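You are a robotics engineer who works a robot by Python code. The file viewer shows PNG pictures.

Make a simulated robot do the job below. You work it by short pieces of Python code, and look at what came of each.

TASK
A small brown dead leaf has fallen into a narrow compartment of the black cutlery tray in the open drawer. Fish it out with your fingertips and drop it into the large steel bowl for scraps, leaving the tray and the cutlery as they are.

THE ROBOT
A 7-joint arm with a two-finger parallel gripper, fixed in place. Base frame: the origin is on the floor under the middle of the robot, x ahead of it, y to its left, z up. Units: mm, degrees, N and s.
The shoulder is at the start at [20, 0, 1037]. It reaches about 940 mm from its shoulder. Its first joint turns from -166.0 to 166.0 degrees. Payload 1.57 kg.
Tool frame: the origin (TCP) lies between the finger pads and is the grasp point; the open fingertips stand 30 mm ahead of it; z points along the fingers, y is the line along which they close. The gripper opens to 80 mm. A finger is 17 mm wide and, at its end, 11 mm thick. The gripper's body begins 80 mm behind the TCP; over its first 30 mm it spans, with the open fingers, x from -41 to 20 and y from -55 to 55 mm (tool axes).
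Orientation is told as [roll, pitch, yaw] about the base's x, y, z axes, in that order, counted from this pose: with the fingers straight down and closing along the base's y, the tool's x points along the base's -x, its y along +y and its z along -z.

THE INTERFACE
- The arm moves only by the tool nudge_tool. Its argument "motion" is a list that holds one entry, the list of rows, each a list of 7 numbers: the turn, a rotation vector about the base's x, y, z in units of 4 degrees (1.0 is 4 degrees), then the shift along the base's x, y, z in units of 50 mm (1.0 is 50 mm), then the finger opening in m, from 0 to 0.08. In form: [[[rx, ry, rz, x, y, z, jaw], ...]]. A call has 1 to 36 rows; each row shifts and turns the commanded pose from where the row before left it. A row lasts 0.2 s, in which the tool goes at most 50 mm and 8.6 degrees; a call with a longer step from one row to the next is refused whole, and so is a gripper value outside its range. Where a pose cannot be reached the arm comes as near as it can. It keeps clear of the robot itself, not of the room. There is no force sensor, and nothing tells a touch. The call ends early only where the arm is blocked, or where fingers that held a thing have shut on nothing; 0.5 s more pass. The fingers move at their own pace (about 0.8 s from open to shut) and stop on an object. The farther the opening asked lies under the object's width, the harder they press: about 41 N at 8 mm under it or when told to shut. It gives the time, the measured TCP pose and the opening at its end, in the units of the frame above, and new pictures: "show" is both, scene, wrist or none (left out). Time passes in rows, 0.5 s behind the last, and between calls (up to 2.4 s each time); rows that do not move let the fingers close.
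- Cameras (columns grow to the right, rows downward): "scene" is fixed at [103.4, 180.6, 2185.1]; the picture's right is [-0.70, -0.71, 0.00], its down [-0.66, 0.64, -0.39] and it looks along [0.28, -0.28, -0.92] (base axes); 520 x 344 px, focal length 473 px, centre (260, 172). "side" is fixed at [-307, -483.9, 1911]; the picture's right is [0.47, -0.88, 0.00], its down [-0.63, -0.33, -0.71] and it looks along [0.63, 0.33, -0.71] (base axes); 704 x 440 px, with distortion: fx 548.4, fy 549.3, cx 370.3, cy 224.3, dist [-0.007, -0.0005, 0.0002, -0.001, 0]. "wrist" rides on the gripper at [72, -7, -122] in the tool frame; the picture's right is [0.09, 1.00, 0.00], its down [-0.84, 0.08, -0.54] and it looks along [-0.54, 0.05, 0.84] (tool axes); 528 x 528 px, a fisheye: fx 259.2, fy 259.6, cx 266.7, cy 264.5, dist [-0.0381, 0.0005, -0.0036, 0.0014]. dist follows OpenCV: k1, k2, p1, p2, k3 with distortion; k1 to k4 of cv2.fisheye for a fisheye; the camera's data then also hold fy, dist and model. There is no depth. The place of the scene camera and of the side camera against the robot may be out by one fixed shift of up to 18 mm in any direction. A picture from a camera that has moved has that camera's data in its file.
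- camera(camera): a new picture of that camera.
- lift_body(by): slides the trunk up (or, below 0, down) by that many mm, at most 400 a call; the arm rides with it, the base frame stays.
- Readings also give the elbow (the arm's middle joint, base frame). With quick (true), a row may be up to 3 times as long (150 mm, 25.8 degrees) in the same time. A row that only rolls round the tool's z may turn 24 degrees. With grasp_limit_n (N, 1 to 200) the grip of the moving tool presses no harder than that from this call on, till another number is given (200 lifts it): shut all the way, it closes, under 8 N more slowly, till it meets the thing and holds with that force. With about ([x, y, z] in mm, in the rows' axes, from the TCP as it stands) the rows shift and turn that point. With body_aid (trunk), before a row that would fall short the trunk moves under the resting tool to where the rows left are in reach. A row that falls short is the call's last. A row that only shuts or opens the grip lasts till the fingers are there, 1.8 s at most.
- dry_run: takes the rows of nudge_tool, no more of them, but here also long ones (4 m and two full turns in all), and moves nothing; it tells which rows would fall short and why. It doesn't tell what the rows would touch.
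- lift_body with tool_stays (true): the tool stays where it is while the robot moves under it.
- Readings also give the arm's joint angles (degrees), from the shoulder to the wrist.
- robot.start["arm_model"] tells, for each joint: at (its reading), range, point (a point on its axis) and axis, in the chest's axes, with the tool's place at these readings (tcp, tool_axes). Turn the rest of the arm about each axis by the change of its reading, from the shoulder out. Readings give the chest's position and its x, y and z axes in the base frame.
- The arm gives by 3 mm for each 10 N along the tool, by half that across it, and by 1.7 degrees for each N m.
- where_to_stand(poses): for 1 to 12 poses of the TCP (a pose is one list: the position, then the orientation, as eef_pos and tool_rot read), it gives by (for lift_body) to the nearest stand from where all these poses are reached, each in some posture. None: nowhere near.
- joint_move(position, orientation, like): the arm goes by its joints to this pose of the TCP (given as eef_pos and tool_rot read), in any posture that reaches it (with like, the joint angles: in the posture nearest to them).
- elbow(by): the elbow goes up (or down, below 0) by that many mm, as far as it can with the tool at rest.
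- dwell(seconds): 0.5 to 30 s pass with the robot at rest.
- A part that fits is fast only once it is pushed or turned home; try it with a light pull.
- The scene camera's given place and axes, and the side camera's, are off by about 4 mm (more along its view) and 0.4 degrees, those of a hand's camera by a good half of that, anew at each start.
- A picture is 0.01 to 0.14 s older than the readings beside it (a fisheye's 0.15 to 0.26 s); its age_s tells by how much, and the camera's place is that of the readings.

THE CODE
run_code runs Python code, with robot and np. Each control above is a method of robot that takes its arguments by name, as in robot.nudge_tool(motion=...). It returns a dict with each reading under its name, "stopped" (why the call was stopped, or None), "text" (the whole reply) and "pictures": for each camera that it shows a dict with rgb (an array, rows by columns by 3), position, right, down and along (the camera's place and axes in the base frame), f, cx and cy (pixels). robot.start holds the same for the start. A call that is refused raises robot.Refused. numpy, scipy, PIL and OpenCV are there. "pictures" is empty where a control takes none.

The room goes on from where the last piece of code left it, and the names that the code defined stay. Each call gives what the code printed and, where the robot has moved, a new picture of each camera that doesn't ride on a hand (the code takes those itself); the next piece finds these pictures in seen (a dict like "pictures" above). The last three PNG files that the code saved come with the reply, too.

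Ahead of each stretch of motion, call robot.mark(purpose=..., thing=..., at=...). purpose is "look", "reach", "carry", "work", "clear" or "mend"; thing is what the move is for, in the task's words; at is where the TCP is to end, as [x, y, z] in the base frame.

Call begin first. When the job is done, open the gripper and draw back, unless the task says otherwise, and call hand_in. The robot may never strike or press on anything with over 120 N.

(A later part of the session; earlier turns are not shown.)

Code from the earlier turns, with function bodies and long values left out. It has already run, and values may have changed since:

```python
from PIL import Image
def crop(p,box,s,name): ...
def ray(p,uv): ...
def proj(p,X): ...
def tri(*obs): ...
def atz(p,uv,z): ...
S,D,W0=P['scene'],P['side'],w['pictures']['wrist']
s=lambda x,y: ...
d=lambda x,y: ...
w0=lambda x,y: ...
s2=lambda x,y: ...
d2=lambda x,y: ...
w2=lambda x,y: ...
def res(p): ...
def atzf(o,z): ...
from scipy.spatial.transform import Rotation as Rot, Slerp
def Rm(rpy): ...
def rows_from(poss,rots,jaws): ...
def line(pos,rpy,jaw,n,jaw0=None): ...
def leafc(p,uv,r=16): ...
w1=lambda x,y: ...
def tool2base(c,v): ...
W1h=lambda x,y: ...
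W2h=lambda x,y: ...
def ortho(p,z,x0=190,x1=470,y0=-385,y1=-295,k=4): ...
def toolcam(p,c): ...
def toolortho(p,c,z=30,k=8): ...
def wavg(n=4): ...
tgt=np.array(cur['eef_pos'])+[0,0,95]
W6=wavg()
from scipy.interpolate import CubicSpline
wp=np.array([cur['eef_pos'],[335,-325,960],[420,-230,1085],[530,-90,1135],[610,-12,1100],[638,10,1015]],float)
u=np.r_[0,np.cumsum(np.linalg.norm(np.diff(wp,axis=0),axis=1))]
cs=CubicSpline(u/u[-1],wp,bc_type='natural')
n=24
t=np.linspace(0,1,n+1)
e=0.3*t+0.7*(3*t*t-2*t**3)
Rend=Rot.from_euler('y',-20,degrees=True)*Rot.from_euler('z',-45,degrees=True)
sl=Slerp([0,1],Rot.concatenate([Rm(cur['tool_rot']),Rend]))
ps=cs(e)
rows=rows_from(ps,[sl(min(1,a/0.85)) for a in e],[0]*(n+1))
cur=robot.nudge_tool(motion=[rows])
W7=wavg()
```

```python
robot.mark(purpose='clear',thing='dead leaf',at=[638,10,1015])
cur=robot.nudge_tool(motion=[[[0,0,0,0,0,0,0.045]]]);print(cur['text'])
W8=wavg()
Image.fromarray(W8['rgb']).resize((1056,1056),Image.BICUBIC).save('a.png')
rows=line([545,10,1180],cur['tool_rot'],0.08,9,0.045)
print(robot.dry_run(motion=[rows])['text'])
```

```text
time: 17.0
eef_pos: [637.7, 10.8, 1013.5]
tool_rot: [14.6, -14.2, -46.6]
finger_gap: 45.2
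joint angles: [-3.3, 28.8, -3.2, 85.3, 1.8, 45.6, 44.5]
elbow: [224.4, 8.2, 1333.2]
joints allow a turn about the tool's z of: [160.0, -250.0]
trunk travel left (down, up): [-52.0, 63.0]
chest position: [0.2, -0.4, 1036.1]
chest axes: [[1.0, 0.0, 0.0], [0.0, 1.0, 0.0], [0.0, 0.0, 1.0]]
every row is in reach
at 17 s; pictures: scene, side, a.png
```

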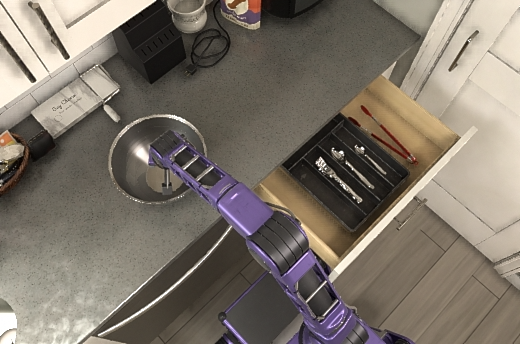

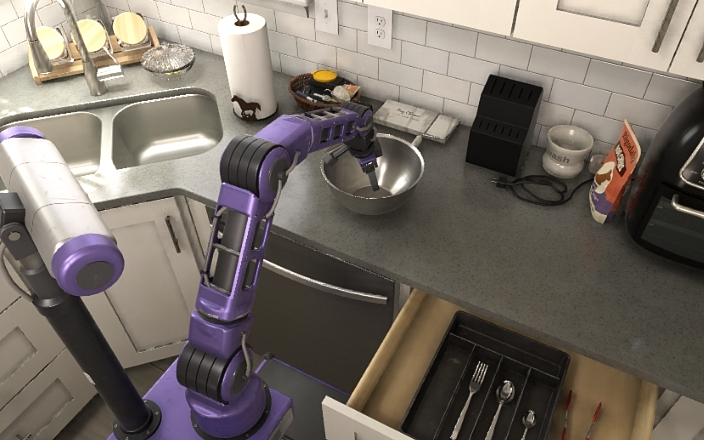

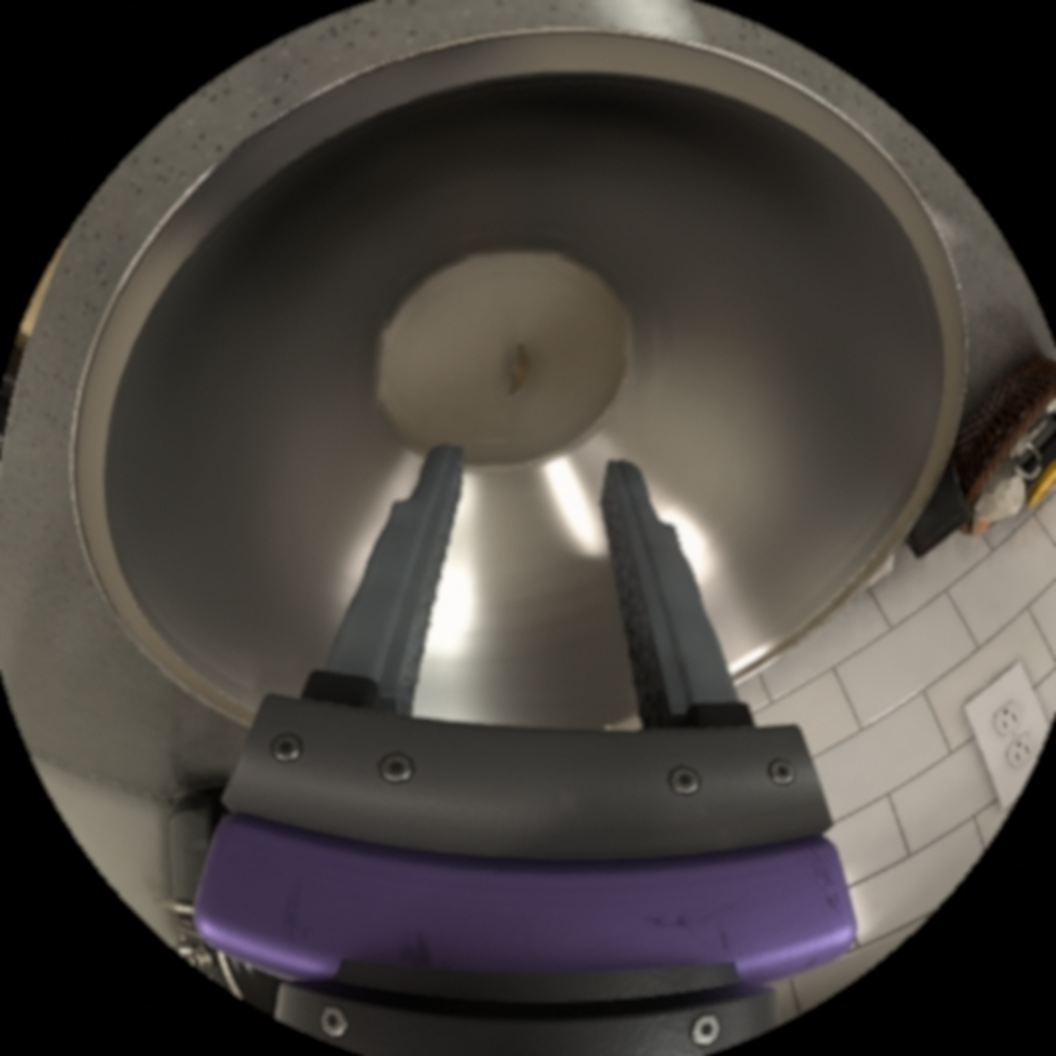

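```python
rows=line([515,10,1215],cur['tool_rot'],0.08,9,0.045)
assert 'every row' in robot.dry_run(motion=[rows])['text']
robot.mark(purpose='clear',thing='large steel bowl',at=[515,10,1215])
cur=robot.nudge_tool(motion=[rows]);print(cur['text'])
W9=wavg();crop(W9,(170,90,370,290),5,'a.png')
S9=robot.camera(camera='scene')['pictures']['scene'];D9=robot.camera(camera='side')['pictures']['side']
Image.fromarray(np.hstack([S['rgb'][90:260,260:480],S9['rgb'][90:260,260:480]])).resize((1320,510),Image.BICUBIC).save('b.png')
Image.fromarray(np.clip(np.abs(D9['rgb'].astype(int)-D['rgb'])*3,0,255).astype(np.uint8)).save('c.png')
```

```text
time: 19.2
eef_pos: [514.1, 9.1, 1216.2]
tool_rot: [14.4, -14.3, -46.5]
finger_gap: 80.1
joint angles: [-4.8, 5.0, -3.7, 85.1, -0.2, 69.7, 45.9]
elbow: [88.1, 5.2, 1392.2]
joints allow a turn about the tool's z of: [120.0, -220.0]
trunk travel left (down, up): [-52.0, 63.0]
chest position: [0.2, -0.4, 1036.1]
chest axes: [[1.0, 0.0, 0.0], [0.0, 1.0, 0.0], [0.0, 0.0, 1.0]]
at 19 s; pictures: scene, side, a.png, b.png, c.png
```

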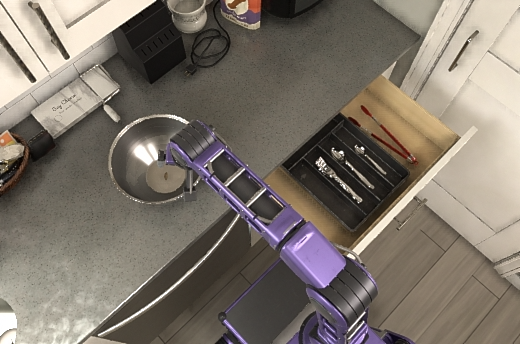

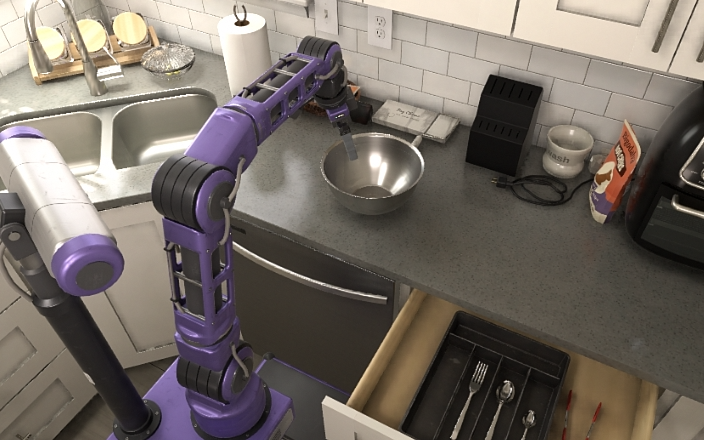

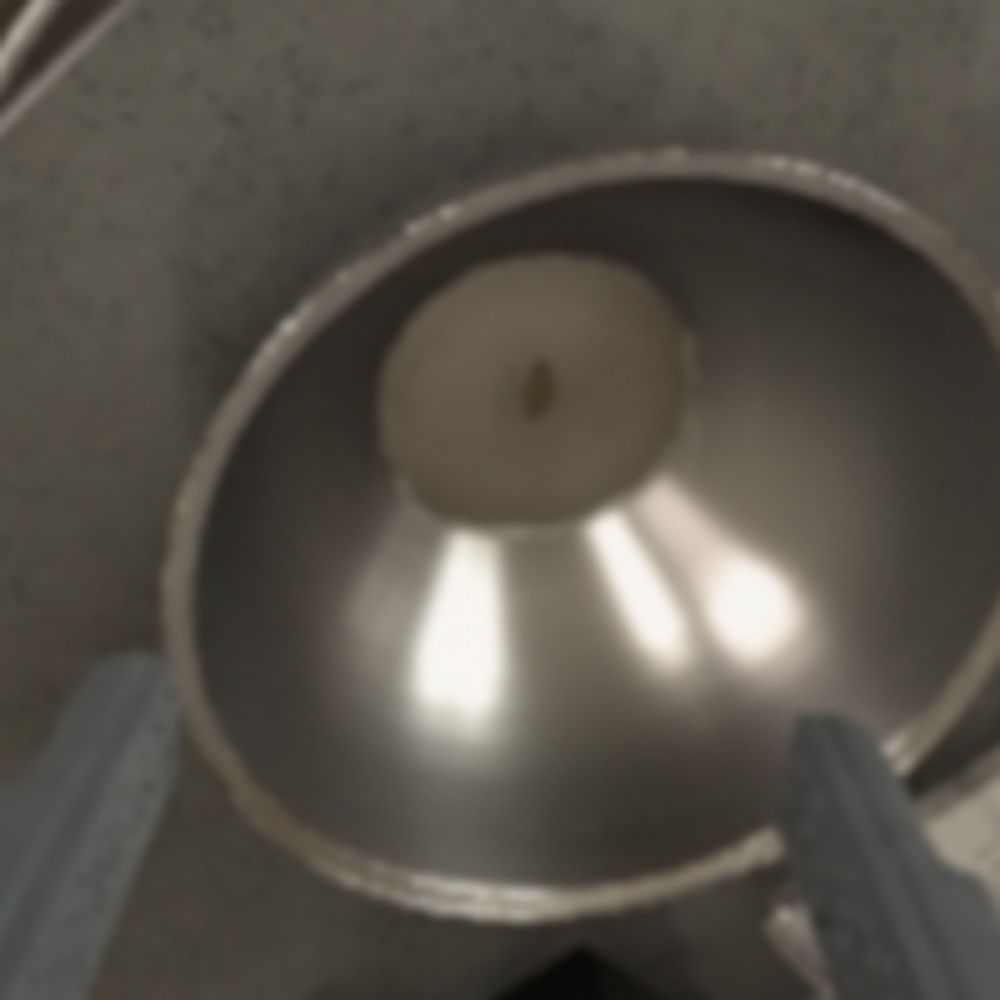

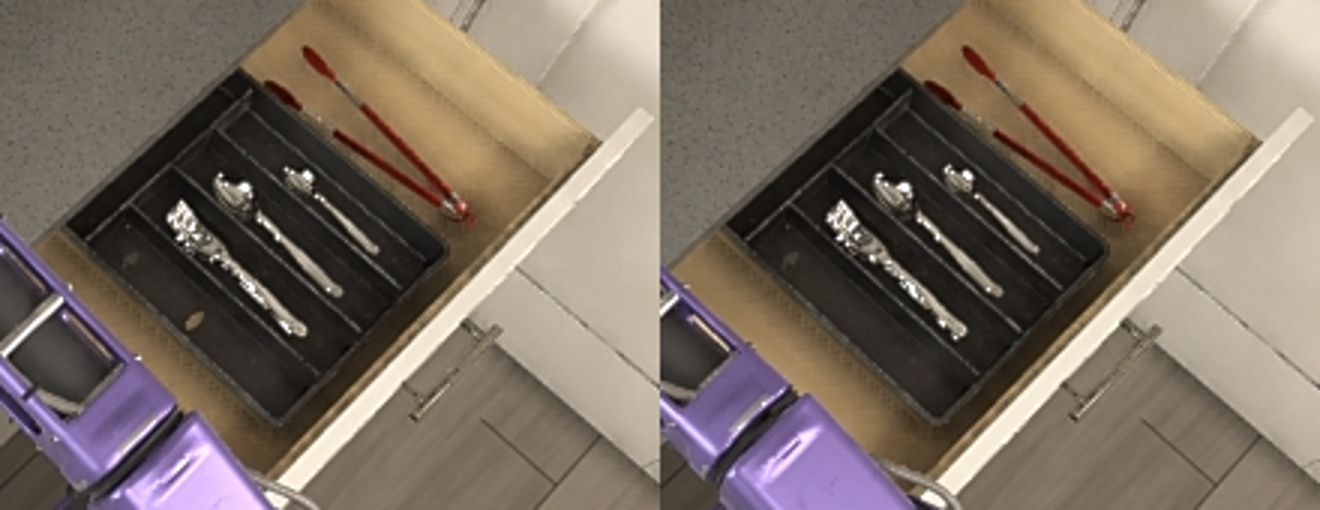

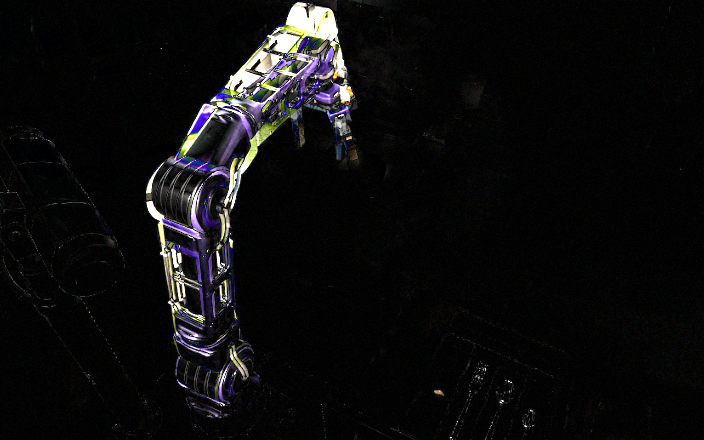

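Request:
hand_in()

```text
Handed in.
```

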